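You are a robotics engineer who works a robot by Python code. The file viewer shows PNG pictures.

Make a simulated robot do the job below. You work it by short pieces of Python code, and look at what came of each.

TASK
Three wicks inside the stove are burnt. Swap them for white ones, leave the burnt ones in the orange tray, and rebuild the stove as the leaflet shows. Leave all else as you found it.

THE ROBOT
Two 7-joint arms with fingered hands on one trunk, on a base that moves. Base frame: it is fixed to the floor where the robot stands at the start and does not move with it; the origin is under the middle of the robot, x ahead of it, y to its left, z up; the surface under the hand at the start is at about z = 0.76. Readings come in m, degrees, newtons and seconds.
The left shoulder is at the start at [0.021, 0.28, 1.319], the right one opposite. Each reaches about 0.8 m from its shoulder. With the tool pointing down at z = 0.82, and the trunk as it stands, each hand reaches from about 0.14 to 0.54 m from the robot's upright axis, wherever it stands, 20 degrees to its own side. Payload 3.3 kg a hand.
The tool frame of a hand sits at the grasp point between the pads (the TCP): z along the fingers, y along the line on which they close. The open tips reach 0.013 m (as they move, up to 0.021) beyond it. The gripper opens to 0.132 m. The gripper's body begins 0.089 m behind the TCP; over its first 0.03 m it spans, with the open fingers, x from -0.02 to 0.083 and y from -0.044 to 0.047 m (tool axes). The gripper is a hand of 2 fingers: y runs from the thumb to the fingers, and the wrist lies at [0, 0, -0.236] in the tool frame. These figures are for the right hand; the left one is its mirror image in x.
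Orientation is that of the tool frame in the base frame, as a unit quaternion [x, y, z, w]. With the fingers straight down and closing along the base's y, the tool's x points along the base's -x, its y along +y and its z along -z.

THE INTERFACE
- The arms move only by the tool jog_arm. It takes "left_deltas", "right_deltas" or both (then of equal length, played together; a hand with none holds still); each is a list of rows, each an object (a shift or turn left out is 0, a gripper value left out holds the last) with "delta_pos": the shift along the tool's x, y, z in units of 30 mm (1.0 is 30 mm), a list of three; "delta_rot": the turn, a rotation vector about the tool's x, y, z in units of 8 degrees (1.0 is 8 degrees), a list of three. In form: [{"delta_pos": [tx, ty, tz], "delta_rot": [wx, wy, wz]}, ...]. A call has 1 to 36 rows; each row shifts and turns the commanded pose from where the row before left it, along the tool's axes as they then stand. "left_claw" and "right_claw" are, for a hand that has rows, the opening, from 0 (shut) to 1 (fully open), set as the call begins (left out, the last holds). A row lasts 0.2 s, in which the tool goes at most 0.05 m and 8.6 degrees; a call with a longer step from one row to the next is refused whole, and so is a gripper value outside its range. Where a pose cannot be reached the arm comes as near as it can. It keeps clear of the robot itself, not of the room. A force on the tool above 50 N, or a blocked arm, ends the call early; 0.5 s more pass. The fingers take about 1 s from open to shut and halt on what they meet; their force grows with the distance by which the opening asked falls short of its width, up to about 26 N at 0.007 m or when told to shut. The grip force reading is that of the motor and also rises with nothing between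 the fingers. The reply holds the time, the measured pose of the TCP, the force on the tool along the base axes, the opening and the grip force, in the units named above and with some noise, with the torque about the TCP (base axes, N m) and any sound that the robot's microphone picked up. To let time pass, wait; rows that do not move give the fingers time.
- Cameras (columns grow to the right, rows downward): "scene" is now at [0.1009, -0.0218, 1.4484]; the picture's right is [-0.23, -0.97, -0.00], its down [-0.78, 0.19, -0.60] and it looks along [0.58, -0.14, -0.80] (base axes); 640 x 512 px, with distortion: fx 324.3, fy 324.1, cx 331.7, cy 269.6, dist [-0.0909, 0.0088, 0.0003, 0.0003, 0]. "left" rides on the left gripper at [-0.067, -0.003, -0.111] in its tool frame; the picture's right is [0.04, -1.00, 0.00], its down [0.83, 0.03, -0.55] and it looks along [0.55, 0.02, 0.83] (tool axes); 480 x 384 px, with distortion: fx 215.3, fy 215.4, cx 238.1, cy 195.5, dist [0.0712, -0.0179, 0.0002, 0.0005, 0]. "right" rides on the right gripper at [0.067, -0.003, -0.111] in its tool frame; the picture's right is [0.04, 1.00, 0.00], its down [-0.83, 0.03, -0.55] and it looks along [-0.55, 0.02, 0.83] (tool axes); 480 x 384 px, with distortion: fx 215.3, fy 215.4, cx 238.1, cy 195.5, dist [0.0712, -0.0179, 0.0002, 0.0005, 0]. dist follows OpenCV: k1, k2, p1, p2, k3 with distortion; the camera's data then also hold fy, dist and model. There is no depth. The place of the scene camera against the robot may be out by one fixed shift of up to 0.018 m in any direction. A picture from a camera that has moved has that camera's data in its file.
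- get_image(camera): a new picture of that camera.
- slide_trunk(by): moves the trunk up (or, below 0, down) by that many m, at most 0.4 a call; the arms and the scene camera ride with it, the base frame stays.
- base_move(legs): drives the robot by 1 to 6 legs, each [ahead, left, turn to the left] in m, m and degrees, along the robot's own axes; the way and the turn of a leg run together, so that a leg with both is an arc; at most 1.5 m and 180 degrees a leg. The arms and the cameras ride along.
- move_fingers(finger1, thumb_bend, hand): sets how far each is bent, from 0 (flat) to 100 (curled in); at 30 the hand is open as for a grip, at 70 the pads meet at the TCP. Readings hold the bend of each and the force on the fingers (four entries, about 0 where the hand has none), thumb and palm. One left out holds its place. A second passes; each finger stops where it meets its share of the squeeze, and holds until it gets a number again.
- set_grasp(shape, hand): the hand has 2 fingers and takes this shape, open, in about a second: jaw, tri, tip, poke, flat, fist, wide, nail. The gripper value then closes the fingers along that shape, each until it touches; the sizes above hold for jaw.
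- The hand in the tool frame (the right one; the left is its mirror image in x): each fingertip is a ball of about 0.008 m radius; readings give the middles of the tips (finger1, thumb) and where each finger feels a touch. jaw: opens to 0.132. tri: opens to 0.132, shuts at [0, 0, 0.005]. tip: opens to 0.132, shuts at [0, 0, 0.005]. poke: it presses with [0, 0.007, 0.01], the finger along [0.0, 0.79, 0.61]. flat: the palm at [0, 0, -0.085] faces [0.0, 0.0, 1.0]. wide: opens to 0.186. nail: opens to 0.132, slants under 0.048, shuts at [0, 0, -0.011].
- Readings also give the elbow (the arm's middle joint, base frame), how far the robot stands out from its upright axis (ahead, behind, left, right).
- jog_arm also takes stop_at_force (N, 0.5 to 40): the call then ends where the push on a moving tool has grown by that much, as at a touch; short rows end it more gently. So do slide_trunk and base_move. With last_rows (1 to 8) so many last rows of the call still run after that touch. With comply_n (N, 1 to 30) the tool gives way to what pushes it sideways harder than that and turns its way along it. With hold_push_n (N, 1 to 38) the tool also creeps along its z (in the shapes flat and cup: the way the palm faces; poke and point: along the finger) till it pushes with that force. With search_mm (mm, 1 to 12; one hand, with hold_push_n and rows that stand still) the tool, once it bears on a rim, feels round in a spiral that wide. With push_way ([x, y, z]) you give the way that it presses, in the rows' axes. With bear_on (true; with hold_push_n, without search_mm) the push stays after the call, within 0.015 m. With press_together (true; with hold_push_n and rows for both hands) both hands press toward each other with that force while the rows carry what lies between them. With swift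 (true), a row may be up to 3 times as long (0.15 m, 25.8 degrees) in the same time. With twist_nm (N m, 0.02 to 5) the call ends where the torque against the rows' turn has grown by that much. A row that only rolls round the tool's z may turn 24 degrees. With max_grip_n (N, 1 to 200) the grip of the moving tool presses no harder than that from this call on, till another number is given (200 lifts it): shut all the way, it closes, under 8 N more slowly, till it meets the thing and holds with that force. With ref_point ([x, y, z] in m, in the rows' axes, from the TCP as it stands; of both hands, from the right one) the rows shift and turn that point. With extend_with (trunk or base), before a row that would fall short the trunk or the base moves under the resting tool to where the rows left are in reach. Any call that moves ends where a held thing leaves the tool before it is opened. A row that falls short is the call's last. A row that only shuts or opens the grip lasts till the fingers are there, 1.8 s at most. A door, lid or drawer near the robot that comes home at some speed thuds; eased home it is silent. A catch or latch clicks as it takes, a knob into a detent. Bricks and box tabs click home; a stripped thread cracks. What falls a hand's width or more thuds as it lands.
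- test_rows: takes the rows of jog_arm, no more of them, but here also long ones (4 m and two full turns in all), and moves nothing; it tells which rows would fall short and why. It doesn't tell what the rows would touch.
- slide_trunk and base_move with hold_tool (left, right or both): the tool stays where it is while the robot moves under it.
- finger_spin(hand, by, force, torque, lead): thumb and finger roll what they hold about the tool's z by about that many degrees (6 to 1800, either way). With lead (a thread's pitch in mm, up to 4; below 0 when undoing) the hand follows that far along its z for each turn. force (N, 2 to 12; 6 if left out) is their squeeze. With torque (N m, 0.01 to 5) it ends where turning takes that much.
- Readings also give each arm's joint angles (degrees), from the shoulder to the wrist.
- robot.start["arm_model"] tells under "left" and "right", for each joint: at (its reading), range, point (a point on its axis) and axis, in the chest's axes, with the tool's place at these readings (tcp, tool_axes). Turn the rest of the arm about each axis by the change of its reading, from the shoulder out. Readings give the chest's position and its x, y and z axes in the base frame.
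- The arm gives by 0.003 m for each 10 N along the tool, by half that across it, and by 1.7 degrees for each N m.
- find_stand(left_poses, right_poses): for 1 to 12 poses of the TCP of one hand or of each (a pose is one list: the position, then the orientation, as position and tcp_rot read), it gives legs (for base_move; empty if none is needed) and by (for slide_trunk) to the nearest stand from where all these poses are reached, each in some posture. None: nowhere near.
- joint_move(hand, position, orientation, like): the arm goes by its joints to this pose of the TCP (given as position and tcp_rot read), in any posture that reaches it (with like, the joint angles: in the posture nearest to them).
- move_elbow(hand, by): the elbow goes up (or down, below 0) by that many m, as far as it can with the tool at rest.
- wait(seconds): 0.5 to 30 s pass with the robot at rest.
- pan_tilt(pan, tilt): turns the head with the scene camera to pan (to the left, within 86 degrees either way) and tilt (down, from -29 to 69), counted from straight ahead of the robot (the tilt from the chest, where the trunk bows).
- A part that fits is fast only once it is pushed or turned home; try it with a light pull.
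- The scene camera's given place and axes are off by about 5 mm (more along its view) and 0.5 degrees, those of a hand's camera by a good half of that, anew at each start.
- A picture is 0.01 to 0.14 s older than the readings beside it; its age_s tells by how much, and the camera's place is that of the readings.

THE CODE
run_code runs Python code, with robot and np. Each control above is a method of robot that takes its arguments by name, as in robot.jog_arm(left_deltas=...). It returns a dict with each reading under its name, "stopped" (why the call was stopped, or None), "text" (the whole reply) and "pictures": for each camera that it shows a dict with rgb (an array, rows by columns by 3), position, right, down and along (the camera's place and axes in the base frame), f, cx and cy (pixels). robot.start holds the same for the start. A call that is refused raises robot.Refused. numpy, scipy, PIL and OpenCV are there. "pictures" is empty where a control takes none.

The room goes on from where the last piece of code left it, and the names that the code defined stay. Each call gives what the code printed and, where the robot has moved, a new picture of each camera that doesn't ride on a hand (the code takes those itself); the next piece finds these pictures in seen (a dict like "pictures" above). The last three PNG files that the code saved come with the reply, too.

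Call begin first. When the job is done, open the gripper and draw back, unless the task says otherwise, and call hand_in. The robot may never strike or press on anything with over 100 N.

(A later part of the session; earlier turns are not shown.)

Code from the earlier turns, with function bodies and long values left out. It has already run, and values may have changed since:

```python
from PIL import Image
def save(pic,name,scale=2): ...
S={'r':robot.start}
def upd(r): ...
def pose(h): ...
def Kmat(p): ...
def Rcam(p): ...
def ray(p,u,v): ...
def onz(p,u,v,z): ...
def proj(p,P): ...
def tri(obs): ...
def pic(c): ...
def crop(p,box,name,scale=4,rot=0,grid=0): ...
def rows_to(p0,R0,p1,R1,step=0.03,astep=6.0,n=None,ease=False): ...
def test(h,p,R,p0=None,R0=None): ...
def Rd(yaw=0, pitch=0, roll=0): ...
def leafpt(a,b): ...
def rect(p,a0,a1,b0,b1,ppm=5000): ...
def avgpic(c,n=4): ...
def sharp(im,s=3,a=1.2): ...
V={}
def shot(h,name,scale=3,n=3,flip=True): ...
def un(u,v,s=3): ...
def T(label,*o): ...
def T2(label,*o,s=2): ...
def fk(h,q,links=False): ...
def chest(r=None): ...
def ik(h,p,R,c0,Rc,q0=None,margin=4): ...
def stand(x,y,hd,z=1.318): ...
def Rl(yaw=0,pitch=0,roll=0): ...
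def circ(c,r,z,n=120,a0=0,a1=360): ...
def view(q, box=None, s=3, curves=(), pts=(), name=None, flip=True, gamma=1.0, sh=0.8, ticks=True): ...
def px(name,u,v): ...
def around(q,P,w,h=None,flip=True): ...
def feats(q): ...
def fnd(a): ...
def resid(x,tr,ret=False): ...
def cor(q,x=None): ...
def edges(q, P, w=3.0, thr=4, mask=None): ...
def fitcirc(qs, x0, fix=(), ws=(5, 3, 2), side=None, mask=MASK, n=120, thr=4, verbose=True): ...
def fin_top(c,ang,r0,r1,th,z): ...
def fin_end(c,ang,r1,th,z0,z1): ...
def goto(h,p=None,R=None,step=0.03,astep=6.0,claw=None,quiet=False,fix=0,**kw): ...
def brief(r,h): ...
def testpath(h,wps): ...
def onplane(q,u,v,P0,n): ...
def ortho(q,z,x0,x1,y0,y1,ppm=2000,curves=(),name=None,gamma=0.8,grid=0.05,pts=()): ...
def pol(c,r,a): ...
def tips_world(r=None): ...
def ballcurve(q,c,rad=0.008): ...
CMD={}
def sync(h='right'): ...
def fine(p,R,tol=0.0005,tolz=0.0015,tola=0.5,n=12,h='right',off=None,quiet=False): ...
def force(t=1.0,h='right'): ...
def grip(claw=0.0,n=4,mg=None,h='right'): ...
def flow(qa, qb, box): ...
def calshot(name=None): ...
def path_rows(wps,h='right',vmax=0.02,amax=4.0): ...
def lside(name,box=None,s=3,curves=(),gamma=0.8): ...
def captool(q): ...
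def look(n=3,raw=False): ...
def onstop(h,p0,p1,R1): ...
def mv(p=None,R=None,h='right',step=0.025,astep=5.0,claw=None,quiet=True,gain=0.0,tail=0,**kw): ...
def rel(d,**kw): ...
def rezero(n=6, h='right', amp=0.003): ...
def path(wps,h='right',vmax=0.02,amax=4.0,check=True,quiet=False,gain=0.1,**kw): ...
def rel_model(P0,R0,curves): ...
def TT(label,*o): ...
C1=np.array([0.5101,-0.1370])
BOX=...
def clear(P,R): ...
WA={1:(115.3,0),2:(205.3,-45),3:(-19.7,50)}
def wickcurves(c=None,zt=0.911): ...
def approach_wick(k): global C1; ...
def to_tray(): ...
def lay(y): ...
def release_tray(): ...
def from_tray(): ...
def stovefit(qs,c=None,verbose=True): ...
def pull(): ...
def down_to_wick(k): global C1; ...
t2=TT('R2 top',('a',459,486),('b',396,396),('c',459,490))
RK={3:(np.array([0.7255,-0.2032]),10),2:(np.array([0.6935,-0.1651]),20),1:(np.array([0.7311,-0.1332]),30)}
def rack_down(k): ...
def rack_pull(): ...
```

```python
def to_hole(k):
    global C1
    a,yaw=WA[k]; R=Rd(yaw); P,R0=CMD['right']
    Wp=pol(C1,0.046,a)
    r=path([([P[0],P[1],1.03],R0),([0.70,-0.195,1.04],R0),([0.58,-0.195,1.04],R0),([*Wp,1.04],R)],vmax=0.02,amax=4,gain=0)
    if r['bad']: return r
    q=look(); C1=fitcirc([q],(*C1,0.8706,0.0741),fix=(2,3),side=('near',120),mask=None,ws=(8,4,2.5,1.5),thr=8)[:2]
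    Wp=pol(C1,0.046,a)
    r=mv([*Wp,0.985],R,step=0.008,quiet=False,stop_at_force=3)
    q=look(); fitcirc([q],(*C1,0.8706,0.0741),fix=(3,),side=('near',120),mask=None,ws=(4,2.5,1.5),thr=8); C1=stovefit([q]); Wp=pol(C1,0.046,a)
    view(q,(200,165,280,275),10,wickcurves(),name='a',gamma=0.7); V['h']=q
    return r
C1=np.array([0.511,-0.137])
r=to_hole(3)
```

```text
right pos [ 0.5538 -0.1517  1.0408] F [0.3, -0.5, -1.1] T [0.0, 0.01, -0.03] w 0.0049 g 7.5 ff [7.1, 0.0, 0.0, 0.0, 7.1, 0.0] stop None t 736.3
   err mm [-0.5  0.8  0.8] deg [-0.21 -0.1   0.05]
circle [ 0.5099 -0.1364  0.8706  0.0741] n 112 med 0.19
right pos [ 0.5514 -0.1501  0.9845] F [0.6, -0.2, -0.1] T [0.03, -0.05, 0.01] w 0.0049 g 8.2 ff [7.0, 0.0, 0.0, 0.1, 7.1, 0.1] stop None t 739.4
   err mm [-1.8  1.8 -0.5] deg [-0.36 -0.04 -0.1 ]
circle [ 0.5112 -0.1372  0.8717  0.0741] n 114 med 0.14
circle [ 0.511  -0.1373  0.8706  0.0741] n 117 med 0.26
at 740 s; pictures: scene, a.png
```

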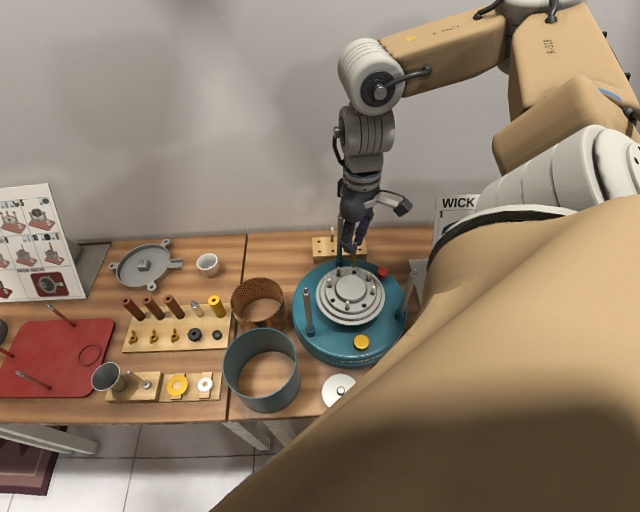

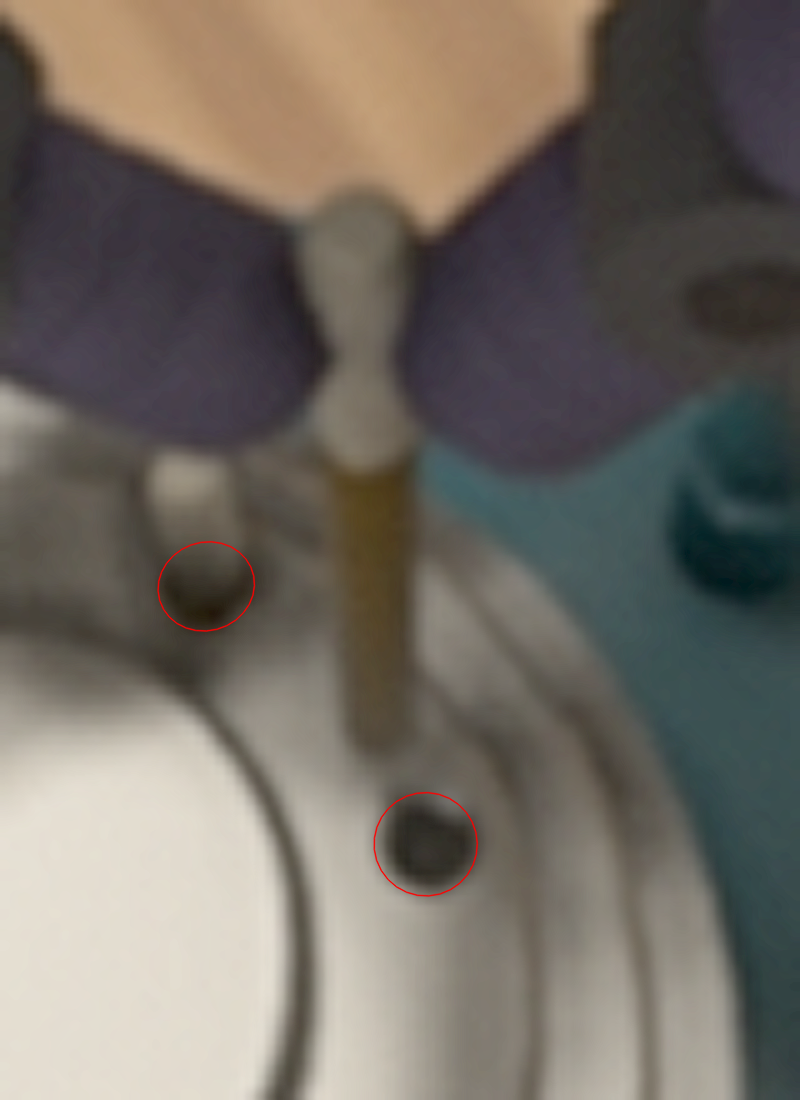

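```python
def intool(name,u,v,zt):
    q,x,y=px(name,u,v); P,R=q['tcp']; return R.inv().apply(onplane(q,x,y,P+R.apply([0,0,zt]),R.apply([0,0,1]))-P)
tipT=intool('a',378,727,0.072); topT=intool('a',361,232,-0.008); hole=onz(*px('a',429,845),0.886)
print(tipT,topT,hole,pol(C1,0.046,WA[3][0]))
R=CMD['right'][1]
def over(hole,tipT,h):
    R=CMD['right'][1]; t=np.array([tipT[0],tipT[1],0.074]); return np.array([hole[0],hole[1],0.886+h])-R.apply(t)
r=mv(over(hole,tipT,0.012),R,step=0.004); r=mv(over(hole,tipT,0.003),R,step=0.002,stop_at_force=1.5,quiet=False)
q=look(); P,R=q['tcp']
view(q,(215,205,265,265),16,[circ(hole,0.0043,0.886,30),P+R.apply(circ(tipT,0.003,0.072,30))],name='a',gamma=0.7)
```

```text
[-0.0013  0.0029  0.072 ] [ 0.      0.0027 -0.008 ] [ 0.5545 -0.1532  0.886 ] [ 0.5543 -0.1528]
right pos [ 0.5543 -0.1551  0.9625] F [-0.8, 0.2, -0.1] T [0.0, -0.03, -0.02] w 0.0046 g 7.4 ff [6.8, 0.0, 0.0, 0.0, 6.8, 0.0] stop None t 742.6
   err mm [-1.6  0.9 -0.5] deg [-0.21 -0.1  -0.05]
at 743 s; pictures: scene, a.png
```

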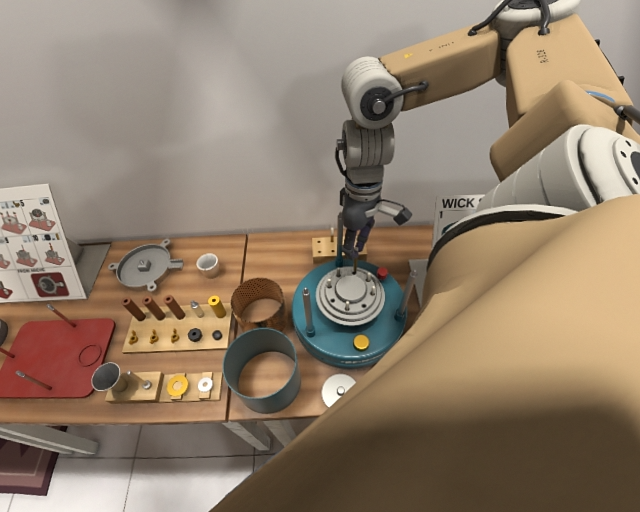

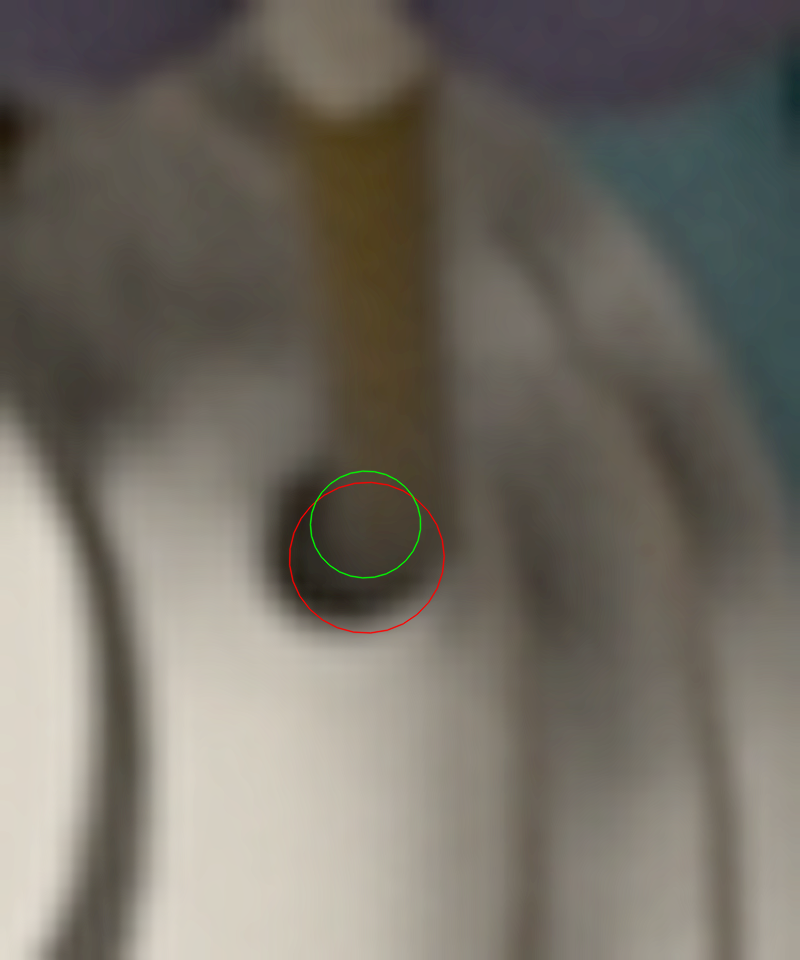

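```python
def nudge(dx,dy,dz=0,name='a',**kw):
    r=rel(CMD['right'][1].apply([dx/1000,dy/1000,dz/1000]),step=0.002,stop_at_force=1.8,**kw)
    q=look(); view(q,(215,205,265,265),16,name=name,gamma=0.7); print('z',CMD['right'][0][2],S['r']['right_gripper_width'],S['r']['right_grasp_force']); return q
q=nudge(-0.6,2.8)
```

```text
z 0.963 0.0046 7.8
at 745 s; pictures: scene, a.png
```

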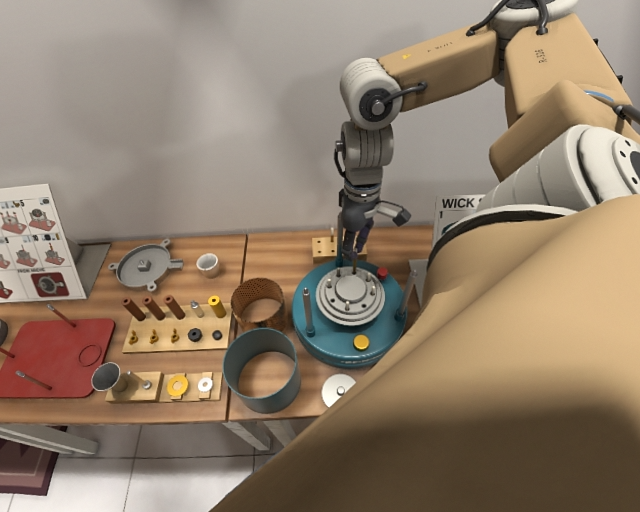

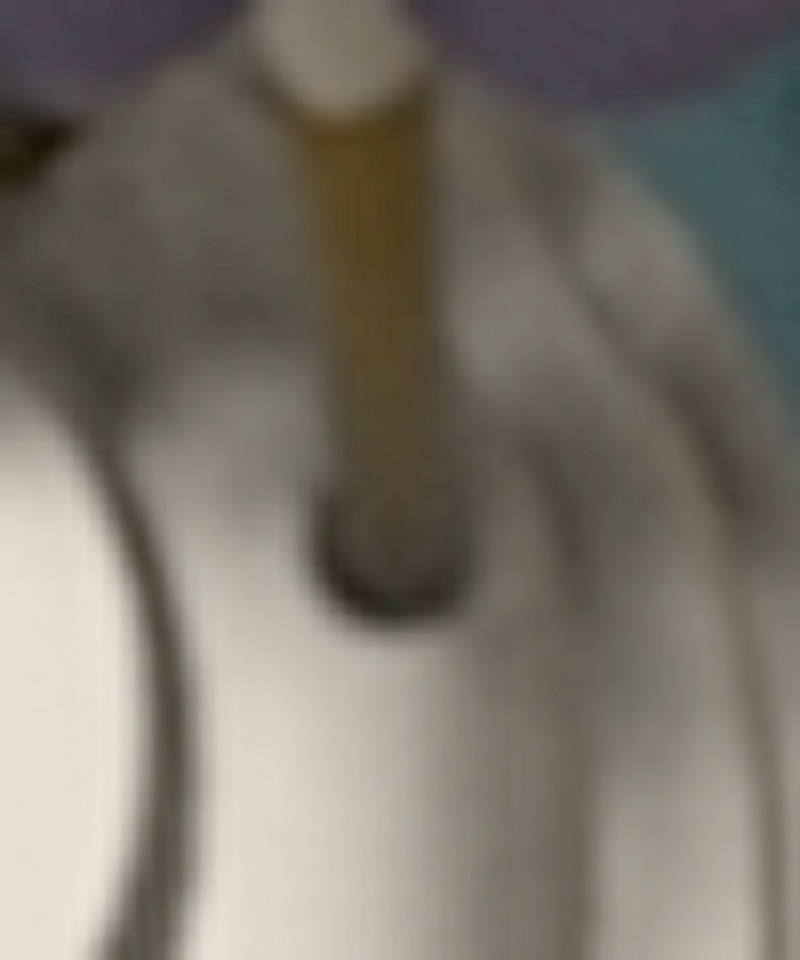

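```python
r=rel([0,0,-0.012],step=0.001,stop_at_force=1.5,quiet=False)
q=look(); view(q,(200,165,280,275),9,name='a',gamma=0.7)
```

```text
right pos [ 0.5527 -0.1541  0.9504] F [-0.5, -0.5, -0.1] T [-0.01, 0.0, -0.01] w 0.0045 g 7.9 ff [6.5, 0.0, 0.0, 0.1, 6.4, 0.0] stop None t 748.0
   err mm [-1.4 -0.4 -0.6] deg [-0.21 -0.1  -0.05]
at 749 s; pictures: scene, a.png
```

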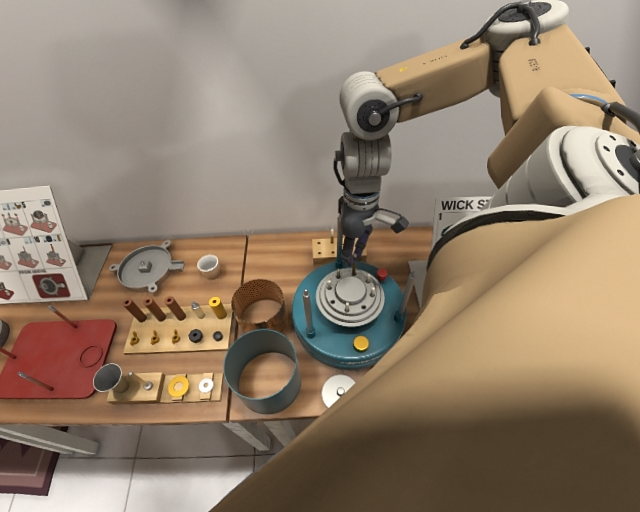

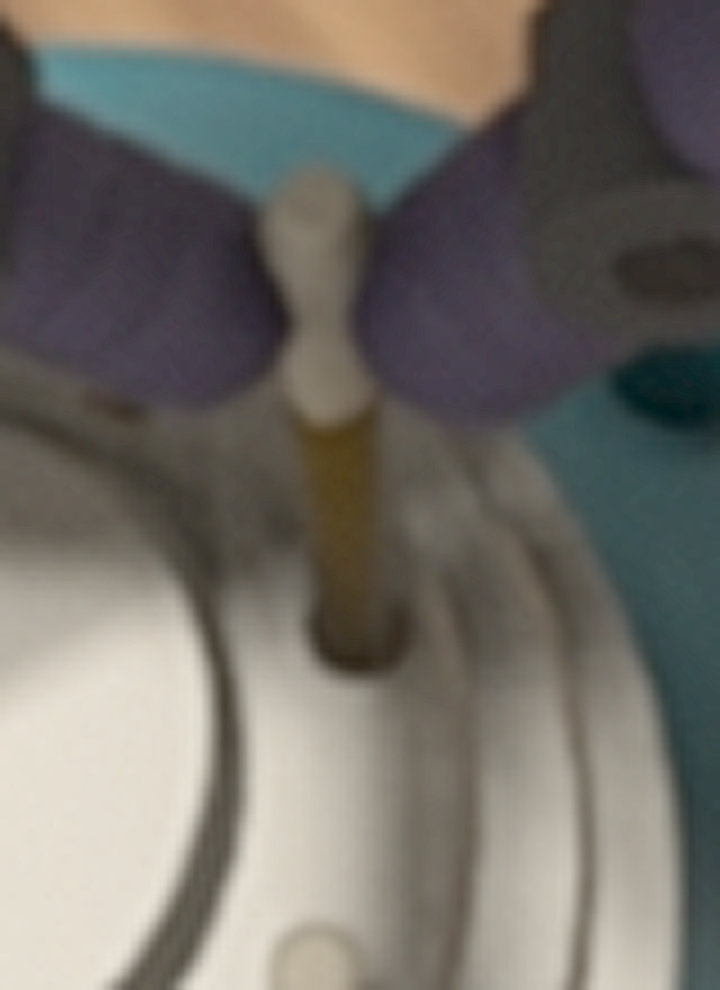

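```python
g=intool('a',321,335,0.005); h_=intool('a',360,626,CMD['right'][0][2]-0.886); print(g,h_)
def feed(d):
    P,R=CMD['right']; t=P+R.apply([d[0],d[1],0])
    r=mv([t[0],t[1],0.935],R,step=0.0015,stop_at_force=2,quiet=False)
    if not r['bad']: r=mv([t[0],t[1],0.9115],R,step=0.0015,stop_at_force=2,quiet=False)
    q=look(); view(q,(190,150,290,260),8,name='a',gamma=0.7); return r
r=feed([-0.0007,h_[1]-g[1]])
```

```text
[0.0016 0.0031 0.005 ] [-0.0015  0.0009  0.065 ]
right pos [ 0.5549 -0.1539  0.9336] F [-0.2, -0.1, -0.4] T [0.01, 0.01, 0.01] w 0.0045 g 7.7 ff [6.4, 0.0, 0.1, 0.1, 6.4, 0.0] stop None t 751.2
   err mm [-1.3  0.7 -1.4] deg [-0.21 -0.1  -0.1 ]
right pos [ 0.5567 -0.1549  0.9123] F [-1.6, -0.8, -0.4] T [-0.03, -0.01, 0.0] w 0.0046 g 7.8 ff [7.2, 0.1, 0.0, 0.0, 7.1, 0.0] stop stopped in row 16 (right hand): the force on the tool changed by as much as was asked; the commanded pose now lies on the row's line, as far along as the tool got t 755.1
   >> stopped in row 16 (right hand): the force on the tool changed by as much as was asked; the commanded pose now lies on the row's line, as far along as the tool got
   err mm [ 0.5 -0.3  0.8] deg [-0.26  0.01 -0.1 ]
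at 756 s; pictures: scene, a.png
```

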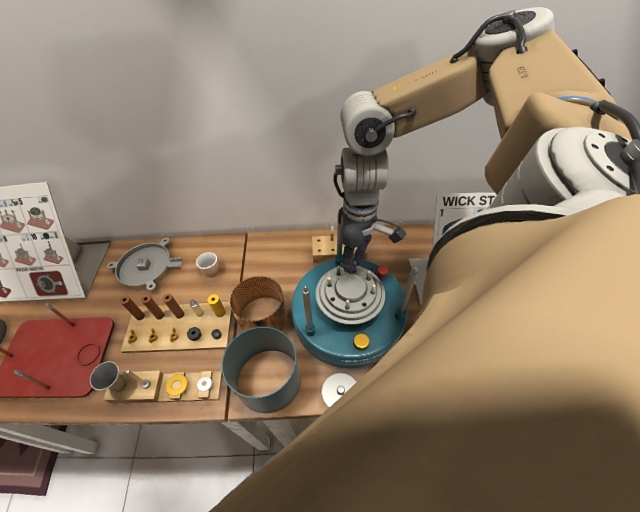

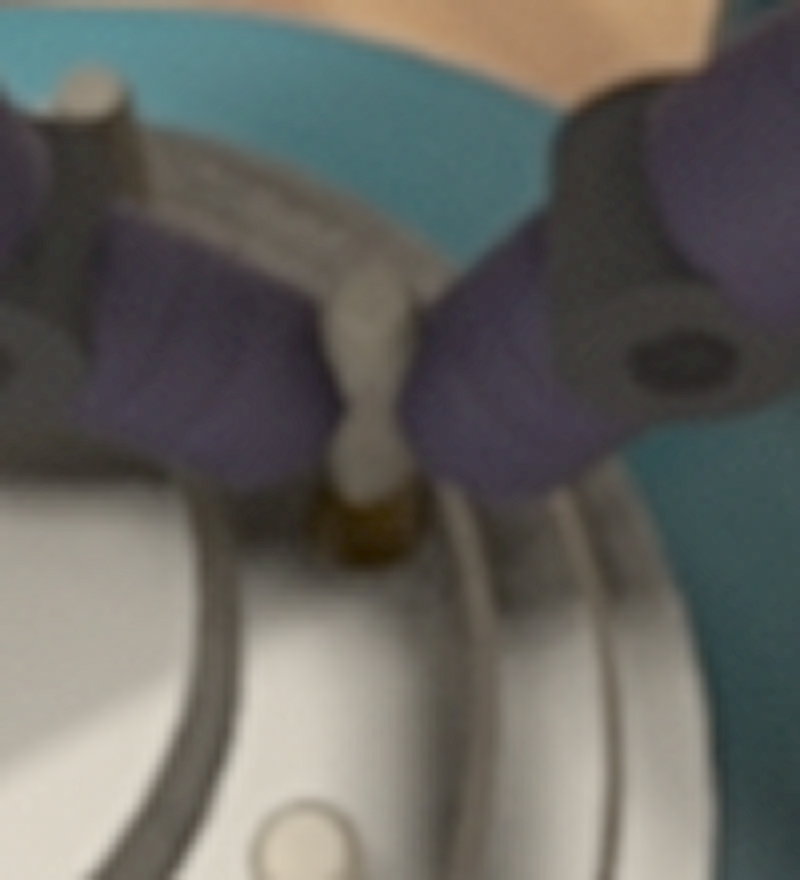

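```python
import inspect
r=grip(0.15,4)
r=rel([0,0,0.03],step=0.005,quiet=False)
q=look(); view(q,(130,110,350,320),4,wickcurves(),name='a',gamma=0.7)
```

```text
right pos [ 0.5569 -0.1545  0.9126] F [-0.4, -0.6, 0.6] T [-0.01, -0.02, 0.02] w 0.0195 g 0.0 ff [0.0, 0.0, 0.0, 0.0, 0.0, 0.0] stop None t 757.2
   tips [[0.0003, 0.0172, 0.0056], [-0.0004, -0.0178, 0.005]]
right pos [ 0.5553 -0.1533  0.9426] F [0.1, -0.4, -0.7] T [0.03, 0.02, -0.01] w 0.0201 g 0.1 ff [0.0, 0.0, 0.0, 0.1, 0.0, 0.0] stop None t 758.9
   err mm [-0.9  1.3  0.3] deg [-0.16 -0.2  -0.05]
at 759 s; pictures: scene, a.png
```

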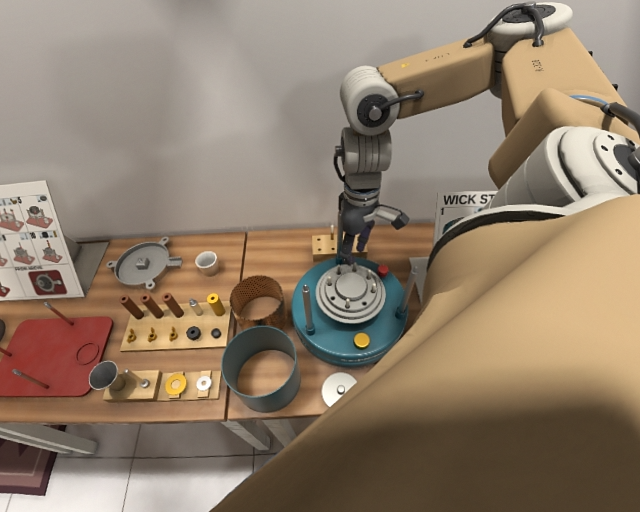

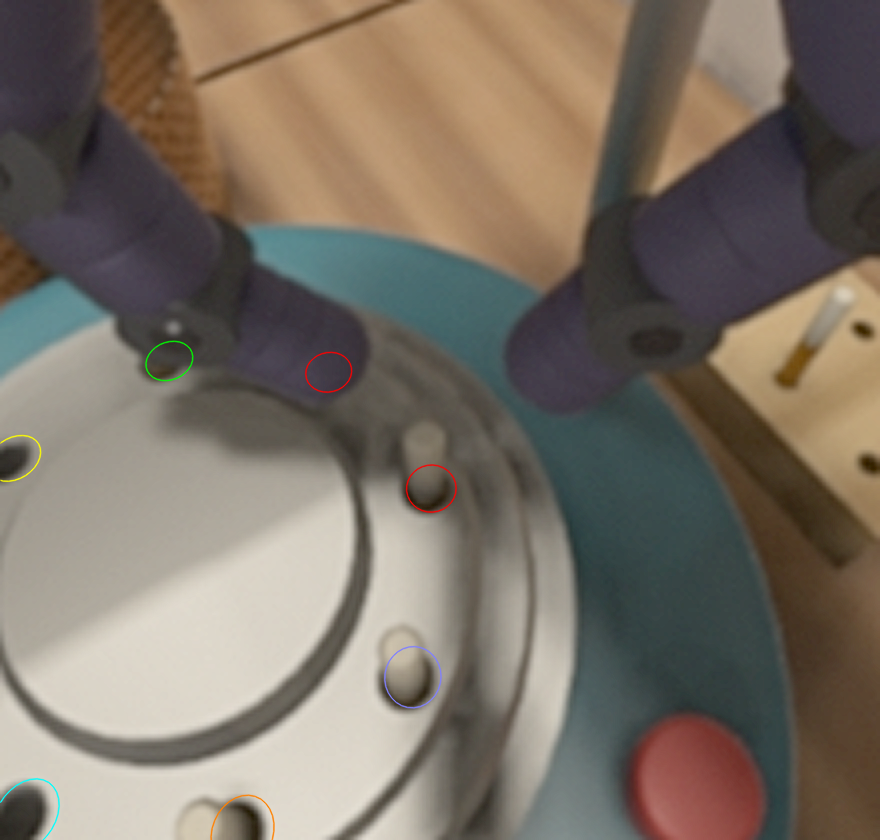

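```python
tops=[circ(pol(C1,0.046,25.3+45*k),0.0035,0.911,30) for k in range(8)]
view(q,(130,170,310,340),5,tops,name='a',gamma=0.7)
ql=lside('b')
uv=proj(ql,np.array([[*C1,0.9]]))[0]; print(uv)
u=np.array([479,383])-uv
view(ql,(u[0]-45,u[1]-40,u[0]+45,u[1]+30),10,tops,name='b',gamma=0.8)
```

```text
[202.6161 177.9531]
at 759 s; pictures: a.png, b.png
```

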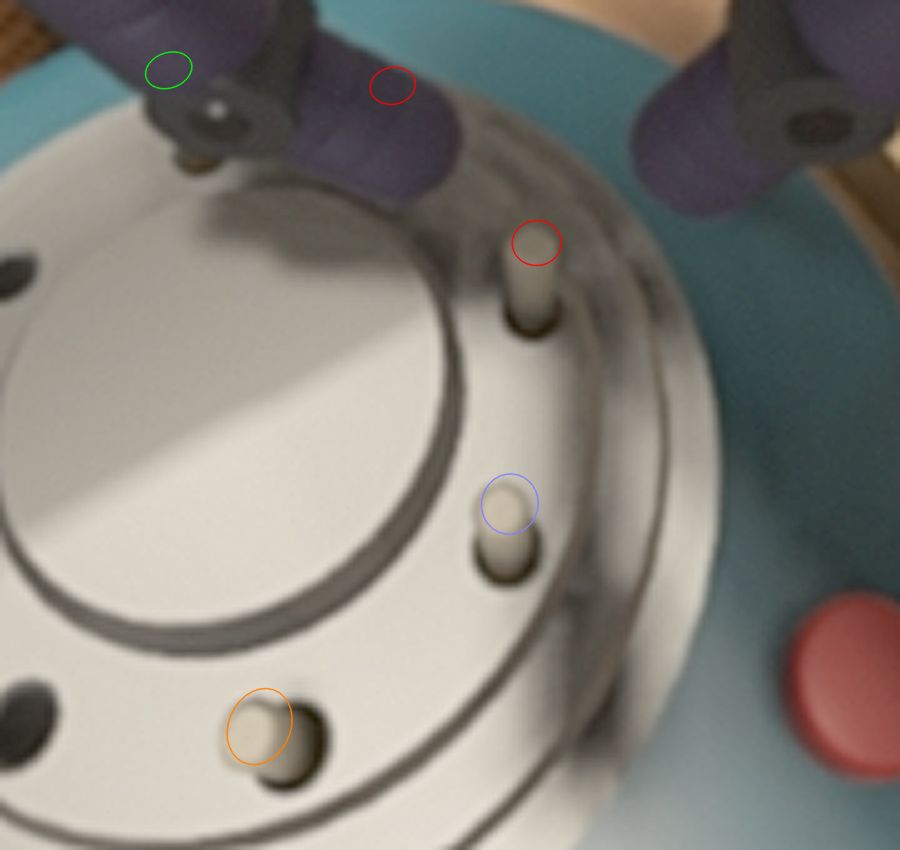

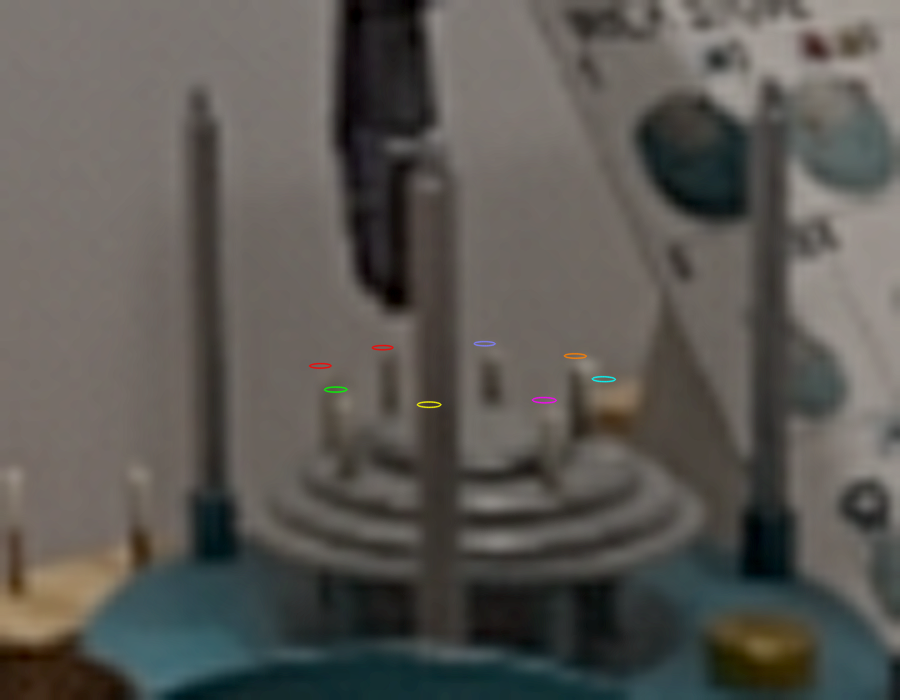

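```python
P,R0=CMD['right']
R=Rd(20)
r=path([([P[0],P[1],1.04],R0),([0.58,-0.195,1.045],Rd(35)),([0.69,-0.195,1.045],R),([0.6935,-0.1651,0.93],R)],vmax=0.02,amax=4,gain=0)
q=look(); view(q,(170,130,310,290),6,[circ(RK[2][0],0.0035,0.8475,30),circ(RK[2][0],0.0045,0.7995,30),circ(RK[1][0],0.0035,0.8475,30),circ(RK[1][0],0.0045,0.7995,30)],name='a',gamma=0.7)
```

```text
NOT MOVED: right hand would fall short: row 11 (row 11: joint 3, 5 at its end (1 is at the shoulder); short by 0.007 m and 2.0 degrees; another posture of the arm reaches the last pose; with extend_with the robot looks for a place from which the rows are in reach)
right fingertips at the last pose, as now bent (base frame): [[0.687, -0.148, 0.925], [0.699, -0.182, 0.925]]
at 760 s; pictures: scene, a.png
```

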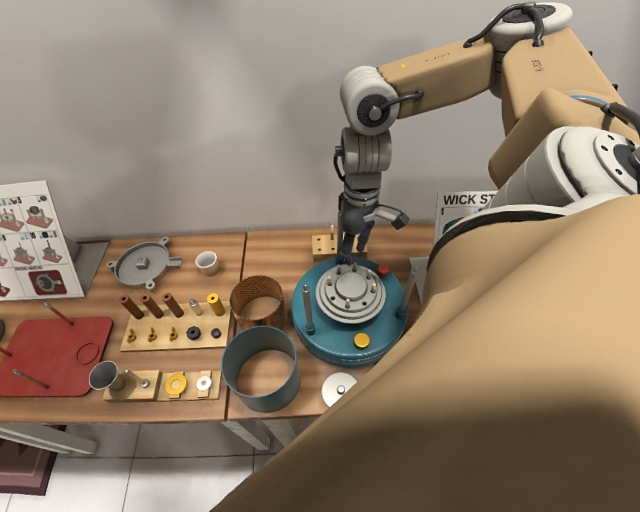

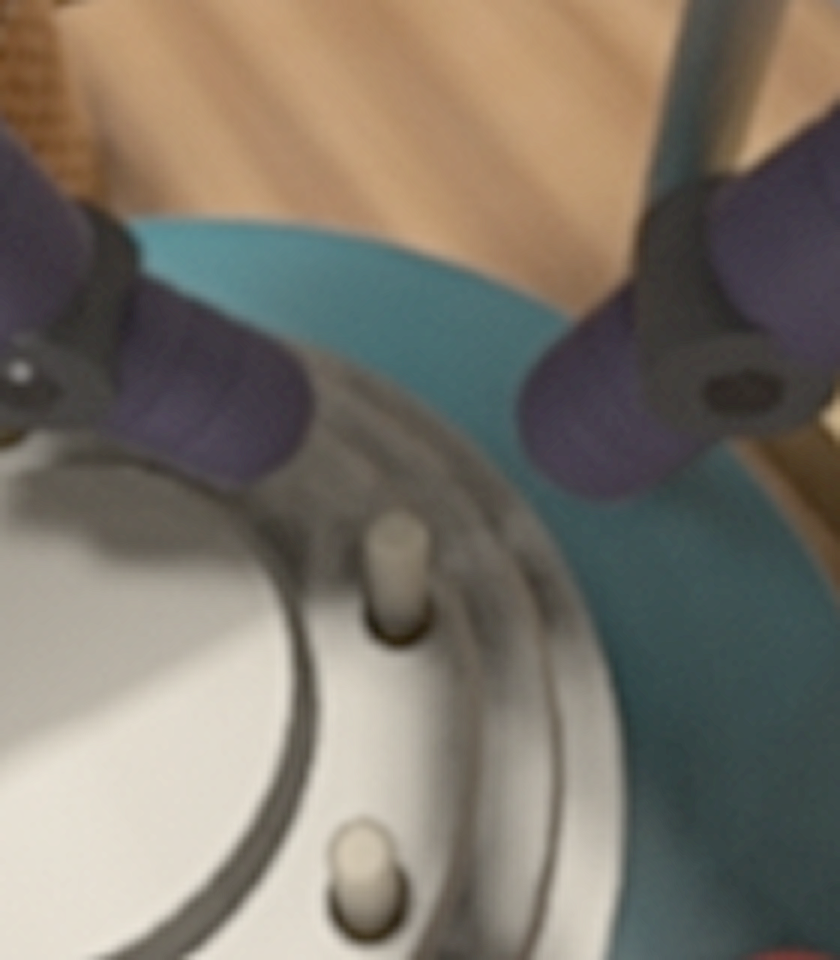

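```python
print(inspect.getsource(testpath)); print(S['r']['right_joint_angles'] if 'right_joint_angles' in S['r'] else [k for k in S['r'].keys()])
P,R0=CMD['right']
for y1,y2,z in ((50,35,1.04),(45,30,1.04),(40,20,1.04),(50,45,1.04),(35,20,1.03)):
    print(y1,y2,z); 
    print(testpath([([P[0],P[1],z],R0),([0.58,-0.195,z],Rd(y1)),([0.69,-0.195,z],Rd(y2)),([0.6935,-0.1651,0.93],Rd(20))]))
```

```text
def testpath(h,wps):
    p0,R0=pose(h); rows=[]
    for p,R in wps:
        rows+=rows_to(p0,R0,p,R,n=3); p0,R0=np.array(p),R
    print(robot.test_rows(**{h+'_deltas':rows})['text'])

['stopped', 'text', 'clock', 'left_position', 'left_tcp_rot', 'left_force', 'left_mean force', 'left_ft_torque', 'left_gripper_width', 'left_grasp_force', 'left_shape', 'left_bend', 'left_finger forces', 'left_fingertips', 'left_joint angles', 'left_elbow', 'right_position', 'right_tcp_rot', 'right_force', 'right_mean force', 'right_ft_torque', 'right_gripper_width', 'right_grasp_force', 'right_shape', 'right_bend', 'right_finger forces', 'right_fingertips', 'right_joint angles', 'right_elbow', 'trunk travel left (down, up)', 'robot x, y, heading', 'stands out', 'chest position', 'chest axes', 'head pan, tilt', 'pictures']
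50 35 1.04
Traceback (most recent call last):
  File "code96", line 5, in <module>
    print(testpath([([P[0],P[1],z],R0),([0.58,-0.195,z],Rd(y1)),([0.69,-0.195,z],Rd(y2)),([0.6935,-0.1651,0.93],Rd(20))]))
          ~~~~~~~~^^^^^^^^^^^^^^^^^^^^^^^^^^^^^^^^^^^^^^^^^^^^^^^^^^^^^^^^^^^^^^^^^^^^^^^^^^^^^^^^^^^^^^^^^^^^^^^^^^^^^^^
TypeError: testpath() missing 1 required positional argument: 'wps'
at 760 s; pictures: none, as the robot has not moved
```

```python
print(S['r']['right_joint angles'], S['r']['right_elbow'])
print([ (j['range']) for j in robot.start['arm_model']['right']['joints']] if 'joints' in robot.start['arm_model']['right'] else robot.start['arm_model']['right'])
P,R0=CMD['right']
for y1,y2,z in ((50,35,1.04),(45,30,1.04),(40,20,1.04),(50,45,1.04),(35,20,1.03),(50,20,1.02)):
    print(y1,y2,z); 
    testpath('right',[([P[0],P[1],z],R0),([0.58,-0.195,z],Rd(y1)),([0.69,-0.195,z],Rd(y2)),([0.6935,-0.1651,0.93],Rd(20))])
```

```text
[103.7, 72.8, -122.5, 118.6, -70.8, -6.1, 36.8] [0.531, -0.3396, 1.3183]
{'at': [137.59, 28.46, -118.41, 116.0, -68.72, 34.86, 83.79], 'range': [[-66.0, 170.0], [-23.0, 147.0], [-147.0, 147.0], [2.0, 144.0], [-84.0, 84.0], [-115.0, 115.0], [-172.0, 172.0]], 'point': [[0.0155, -0.2127, 0.0012], [0.0155, -0.2787, 0.0013], [0.0671, -0.3203, 0.0582], [0.2054, -0.3954, 0.1907], [0.2899, -0.219, 0.1488], [0.3308, -0.2234, 0.0912], [0.3315, -0.2235, 0.0362]], 'axis': [[0.0, -1.0, 0.0011], [0.7406, -0.0008, -0.6719], [0.5907, -0.4758, 0.6517], [-0.4991, 0.4191, 0.7584], [0.8089, -0.0887, 0.5813], [0.1086, 0.9941, 0.0006], [0.0118, -0.0007, -0.9999]], 'slides': [False, False, False, False, False, False, False], 'tcp': [0.3336, -0.2236, -0.1451], 'tool_axes': [[-0.9999, 0.0005, -0.0118], [0.0005, 1.0, -0.0007], [0.0118, -0.0007, -0.9999]]}
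50 35 1.04
right hand would fall short: row 6 (row 6: joint 3, 5 at its end (1 is at the shoulder); short by 0.006 m and 0.0 degrees; another posture of the arm reaches the last pose; with extend_with the robot looks for a place from which the rows are in reach)
right fingertips at the last pose, as now bent (base frame): [[0.688, -0.149, 0.924], [0.7, -0.182, 0.924]]
45 30 1.04
right hand would fall short: row 6 (row 6: joint 3, 5 at its end (1 is at the shoulder); short by 0.006 m and 1.0 degrees; another posture of the arm reaches the last pose; with extend_with the robot looks for a place from which the rows are in reach)
right fingertips at the last pose, as now bent (base frame): [[0.687, -0.149, 0.924], [0.7, -0.183, 0.924]]
40 20 1.04
right hand would fall short: row 6 (row 6: joint 3, 5 at its end (1 is at the shoulder); short by 0.006 m and 1.0 degrees; another posture of the arm reaches the last pose; with extend_with the robot looks for a place from which the rows are in reach)
right fingertips at the last pose, as now bent (base frame): [[0.687, -0.149, 0.924], [0.7, -0.182, 0.924]]
50 45 1.04
right hand would fall short: row 6 (row 6: joint 3, 5 at its end (1 is at the shoulder); short by 0.006 m and 0.0 degrees; another posture of the arm reaches the last pose; with extend_with the robot looks for a place from which the rows are in reach)
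right fingertips at the last pose, as now bent (base frame): [[0.688, -0.148, 0.924], [0.7, -0.182, 0.924]]
35 20 1.03
every row is in reach
right fingertips at the last pose, as now bent (base frame): [[0.687, -0.148, 0.925], [0.7, -0.182, 0.925]]
50 20 1.02
every row is in reach
right fingertips at the last pose, as now bent (base frame): [[0.688, -0.148, 0.925], [0.7, -0.182, 0.925]]
at 760 s; pictures: scene
```

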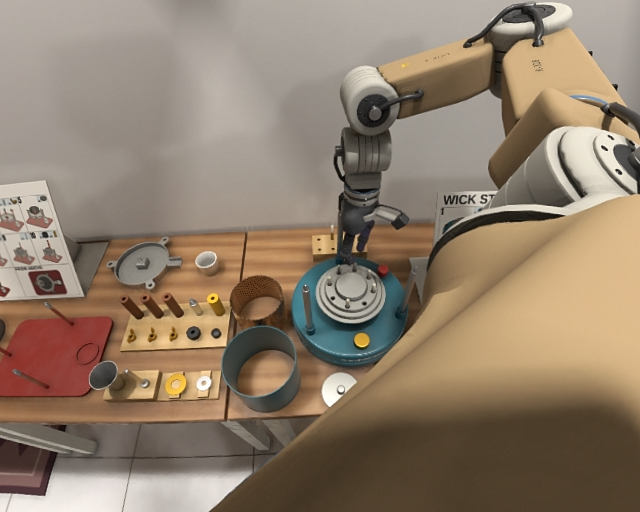

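```python
P,R0=CMD['right']
R=Rd(20)
r=path([([P[0],P[1],1.025],R0),([0.58,-0.195,1.025],Rd(35)),([0.69,-0.195,1.025],R),([0.6935,-0.1651,0.93],R)],vmax=0.02,amax=4,gain=0)
q=look(); view(q,(170,130,310,290),6,[circ(RK[2][0],0.0035,0.8475,30),circ(RK[2][0],0.0045,0.7995,30),circ(RK[1][0],0.0035,0.8475,30),circ(RK[1][0],0.0045,0.7995,30)],name='a',gamma=0.7)
print(S['r']['right_joint angles'], S['r']['chest position'], clear(*CMD['right']))
```

```text
right pos [ 0.6944 -0.1638  0.9299] F [-0.5, -0.3, 0.5] T [-0.01, 0.01, -0.04] w 0.0201 g 0.0 ff [0.1, 0.1, 0.0, 0.1, 0.0, 0.1] stop None t 764.6
   err mm [ 0.9  1.3 -0.1] deg [-0.23 -0.04  0.04]
[101.5, 61.5, -126.9, 76.1, -64.7, 11.2, 38.4] [0.06, -0.0232, 1.2999] {'B': (26, 'body'), 'L': (202, 'cam'), 'R': (152, 'cam')}
at 765 s; pictures: scene, a.png
```

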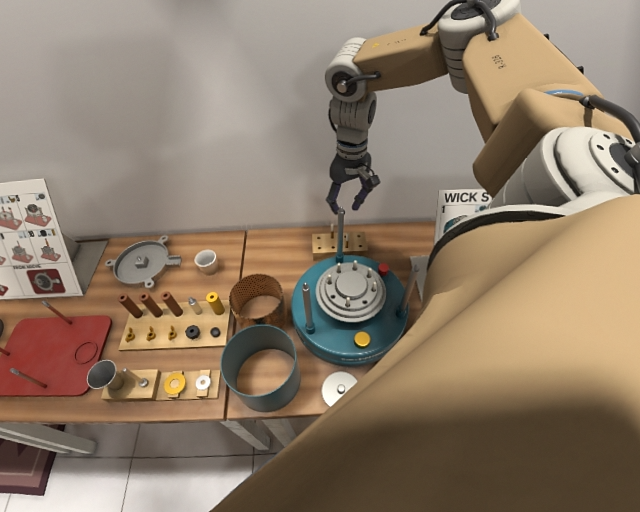

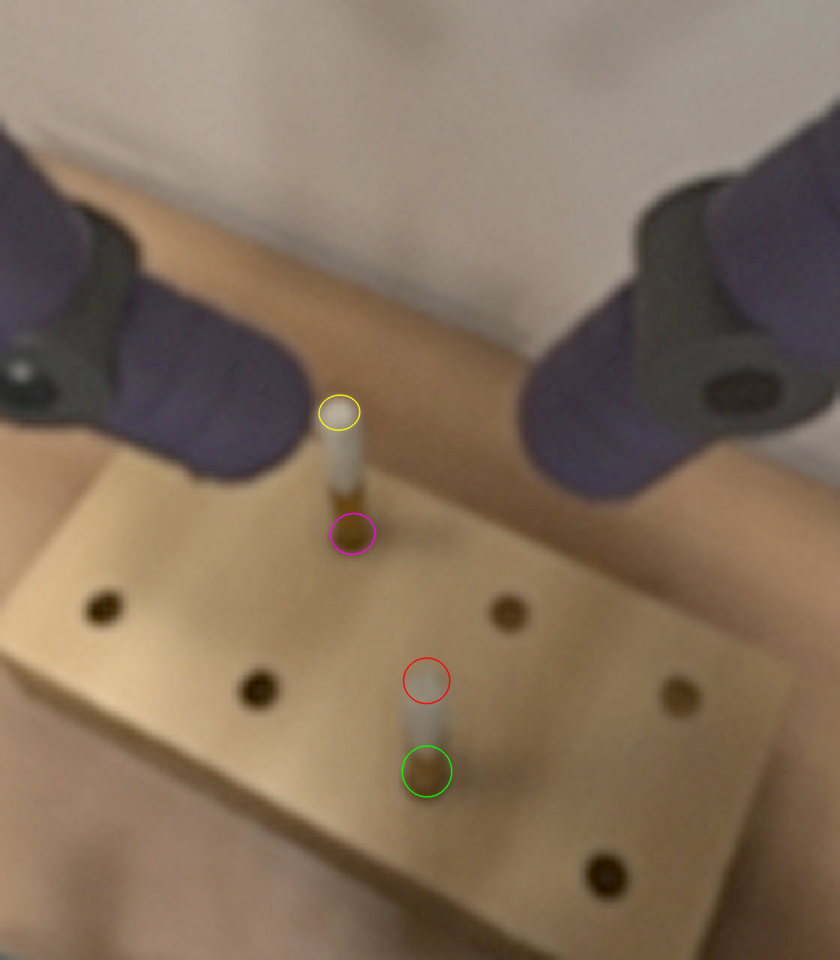

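```python
for z in (0.93,0.9,0.875,0.84): print(z,clear([*RK[2][0],z],Rd(20)), clear([*RK[1][0],z],Rd(30)))
print(BOX)
```

```text
0.93 {'B': (26, 'body'), 'L': (202, 'cam'), 'R': (152, 'cam')} {'B': (37, 'cam'), 'L': (225, 'cam'), 'R': (197, 'cam')}
0.9 {'B': (24, 'body'), 'L': (201, 'cam'), 'R': (152, 'cam')} {'B': (35, 'cam'), 'L': (225, 'cam'), 'R': (196, 'cam')}
0.875 {'B': (12, 'wrist'), 'L': (201, 'cam'), 'R': (152, 'cam')} {'B': (35, 'cam'), 'L': (225, 'cam'), 'R': (196, 'cam')}
0.84 {'B': (9, 'wrist'), 'L': (201, 'cam'), 'R': (152, 'cam')} {'B': (35, 'cam'), 'L': (225, 'cam'), 'R': (196, 'cam')}
{'fing': ([-0.018, -0.064, -0.09], [0.018, 0.064, -0.02]), 'body': ([-0.033, -0.048, -0.14], [0.026, 0.048, -0.085]), 'wrist': ([-0.045, -0.045, -0.3], [0.045, 0.045, -0.14]), 'cam': ([0, -0.02, -0.145], [0.086, 0.016, -0.089])}
at 765 s; pictures: none, as the robot has not moved
```

```python
q=rack_down(2)
```

```text
right pos [ 0.6913 -0.1654  0.8397] F [0.0, 0.5, -0.9] T [0.0, 0.01, -0.03] w 0.0239 g 0.1 ff [0.1, 0.0, 0.0, 0.0, 0.1, 0.0] stop None t 768.8
   err mm [-1.8 -0.2  0.2] deg [-0.23 -0.04  0.15]
at 769 s; pictures: scene, a.png
```

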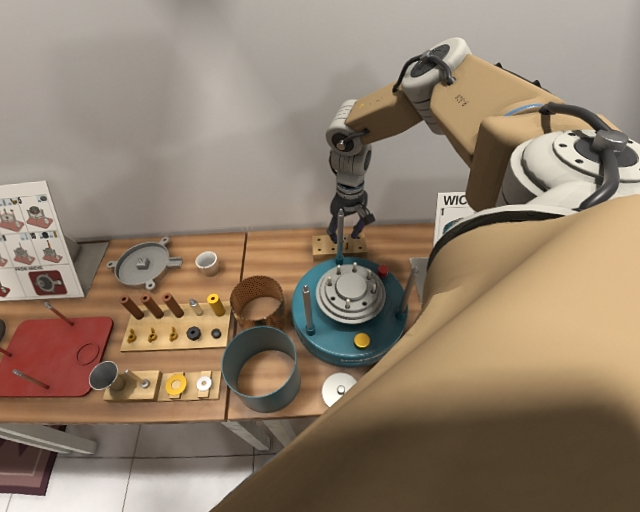

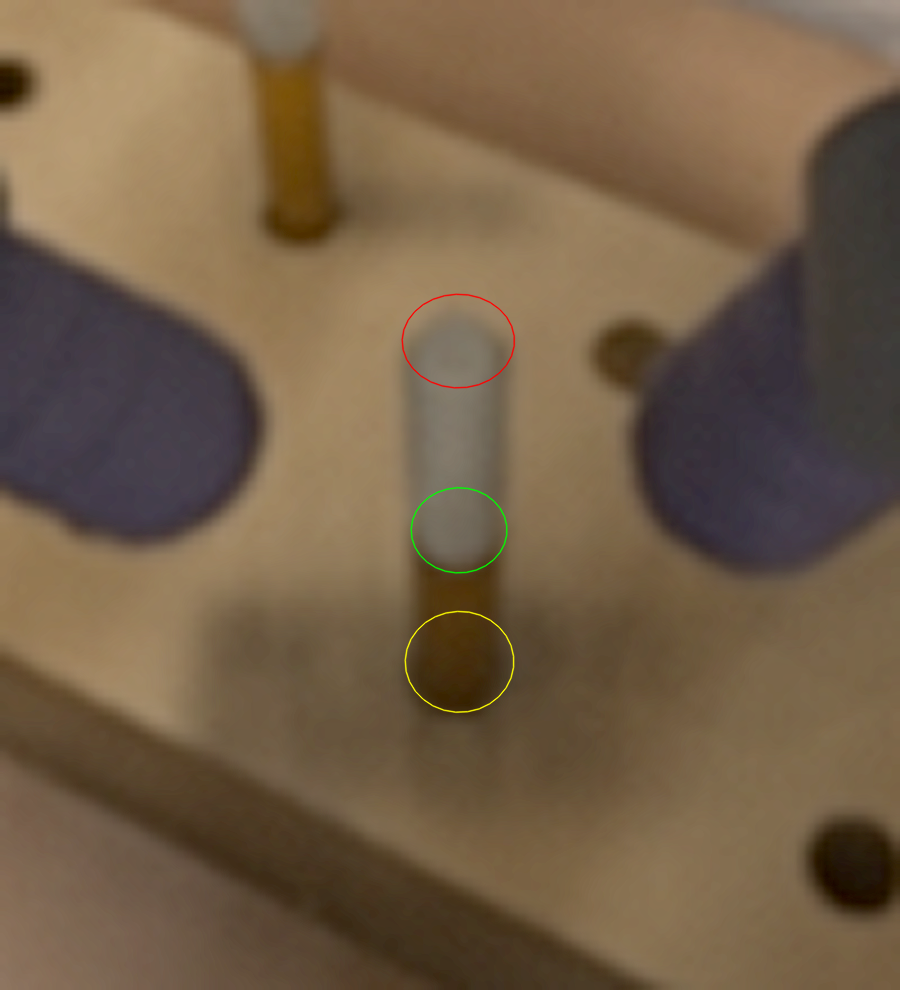

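```python
r=rel(CMD['right'][1].apply([0.0004,-0.0009,0]),step=0.002)
r=rack_pull()
```

```text
right pos [ 0.6926 -0.166   0.8394] F [0.0, -1.0, 0.1] T [-0.04, 0.0, 0.01] w 0.0035 g 7.7 ff [6.9, 0.0, 0.0, 0.1, 7.1, 0.1] stop None t 772.0
   tips [[-0.0005, 0.0109, 0.0051], [-0.0004, -0.0079, 0.0036]]
right pos [ 0.6924 -0.1661  0.8599] F [0.2, 0.0, -0.1] T [0.01, 0.03, 0.03] w 0.0035 g 8.3 ff [6.8, 0.0, 0.0, 0.0, 7.0, 0.1] stop None t 774.7
   err mm [-0.7  0.1  0.4] deg [-0.11 -0.02  0.04]
right pos [ 0.6933 -0.1651  0.9002] F [0.1, -0.4, 0.4] T [0.03, -0.02, 0.02] w 0.0029 g 8.0 ff [7.1, 0.1, 0.0, 0.0, 7.1, 0.1] stop None t 777.3
   err mm [0.2 1.1 0.7] deg [-0.23 -0.04  0.04]
at 778 s; pictures: scene, a.png
```

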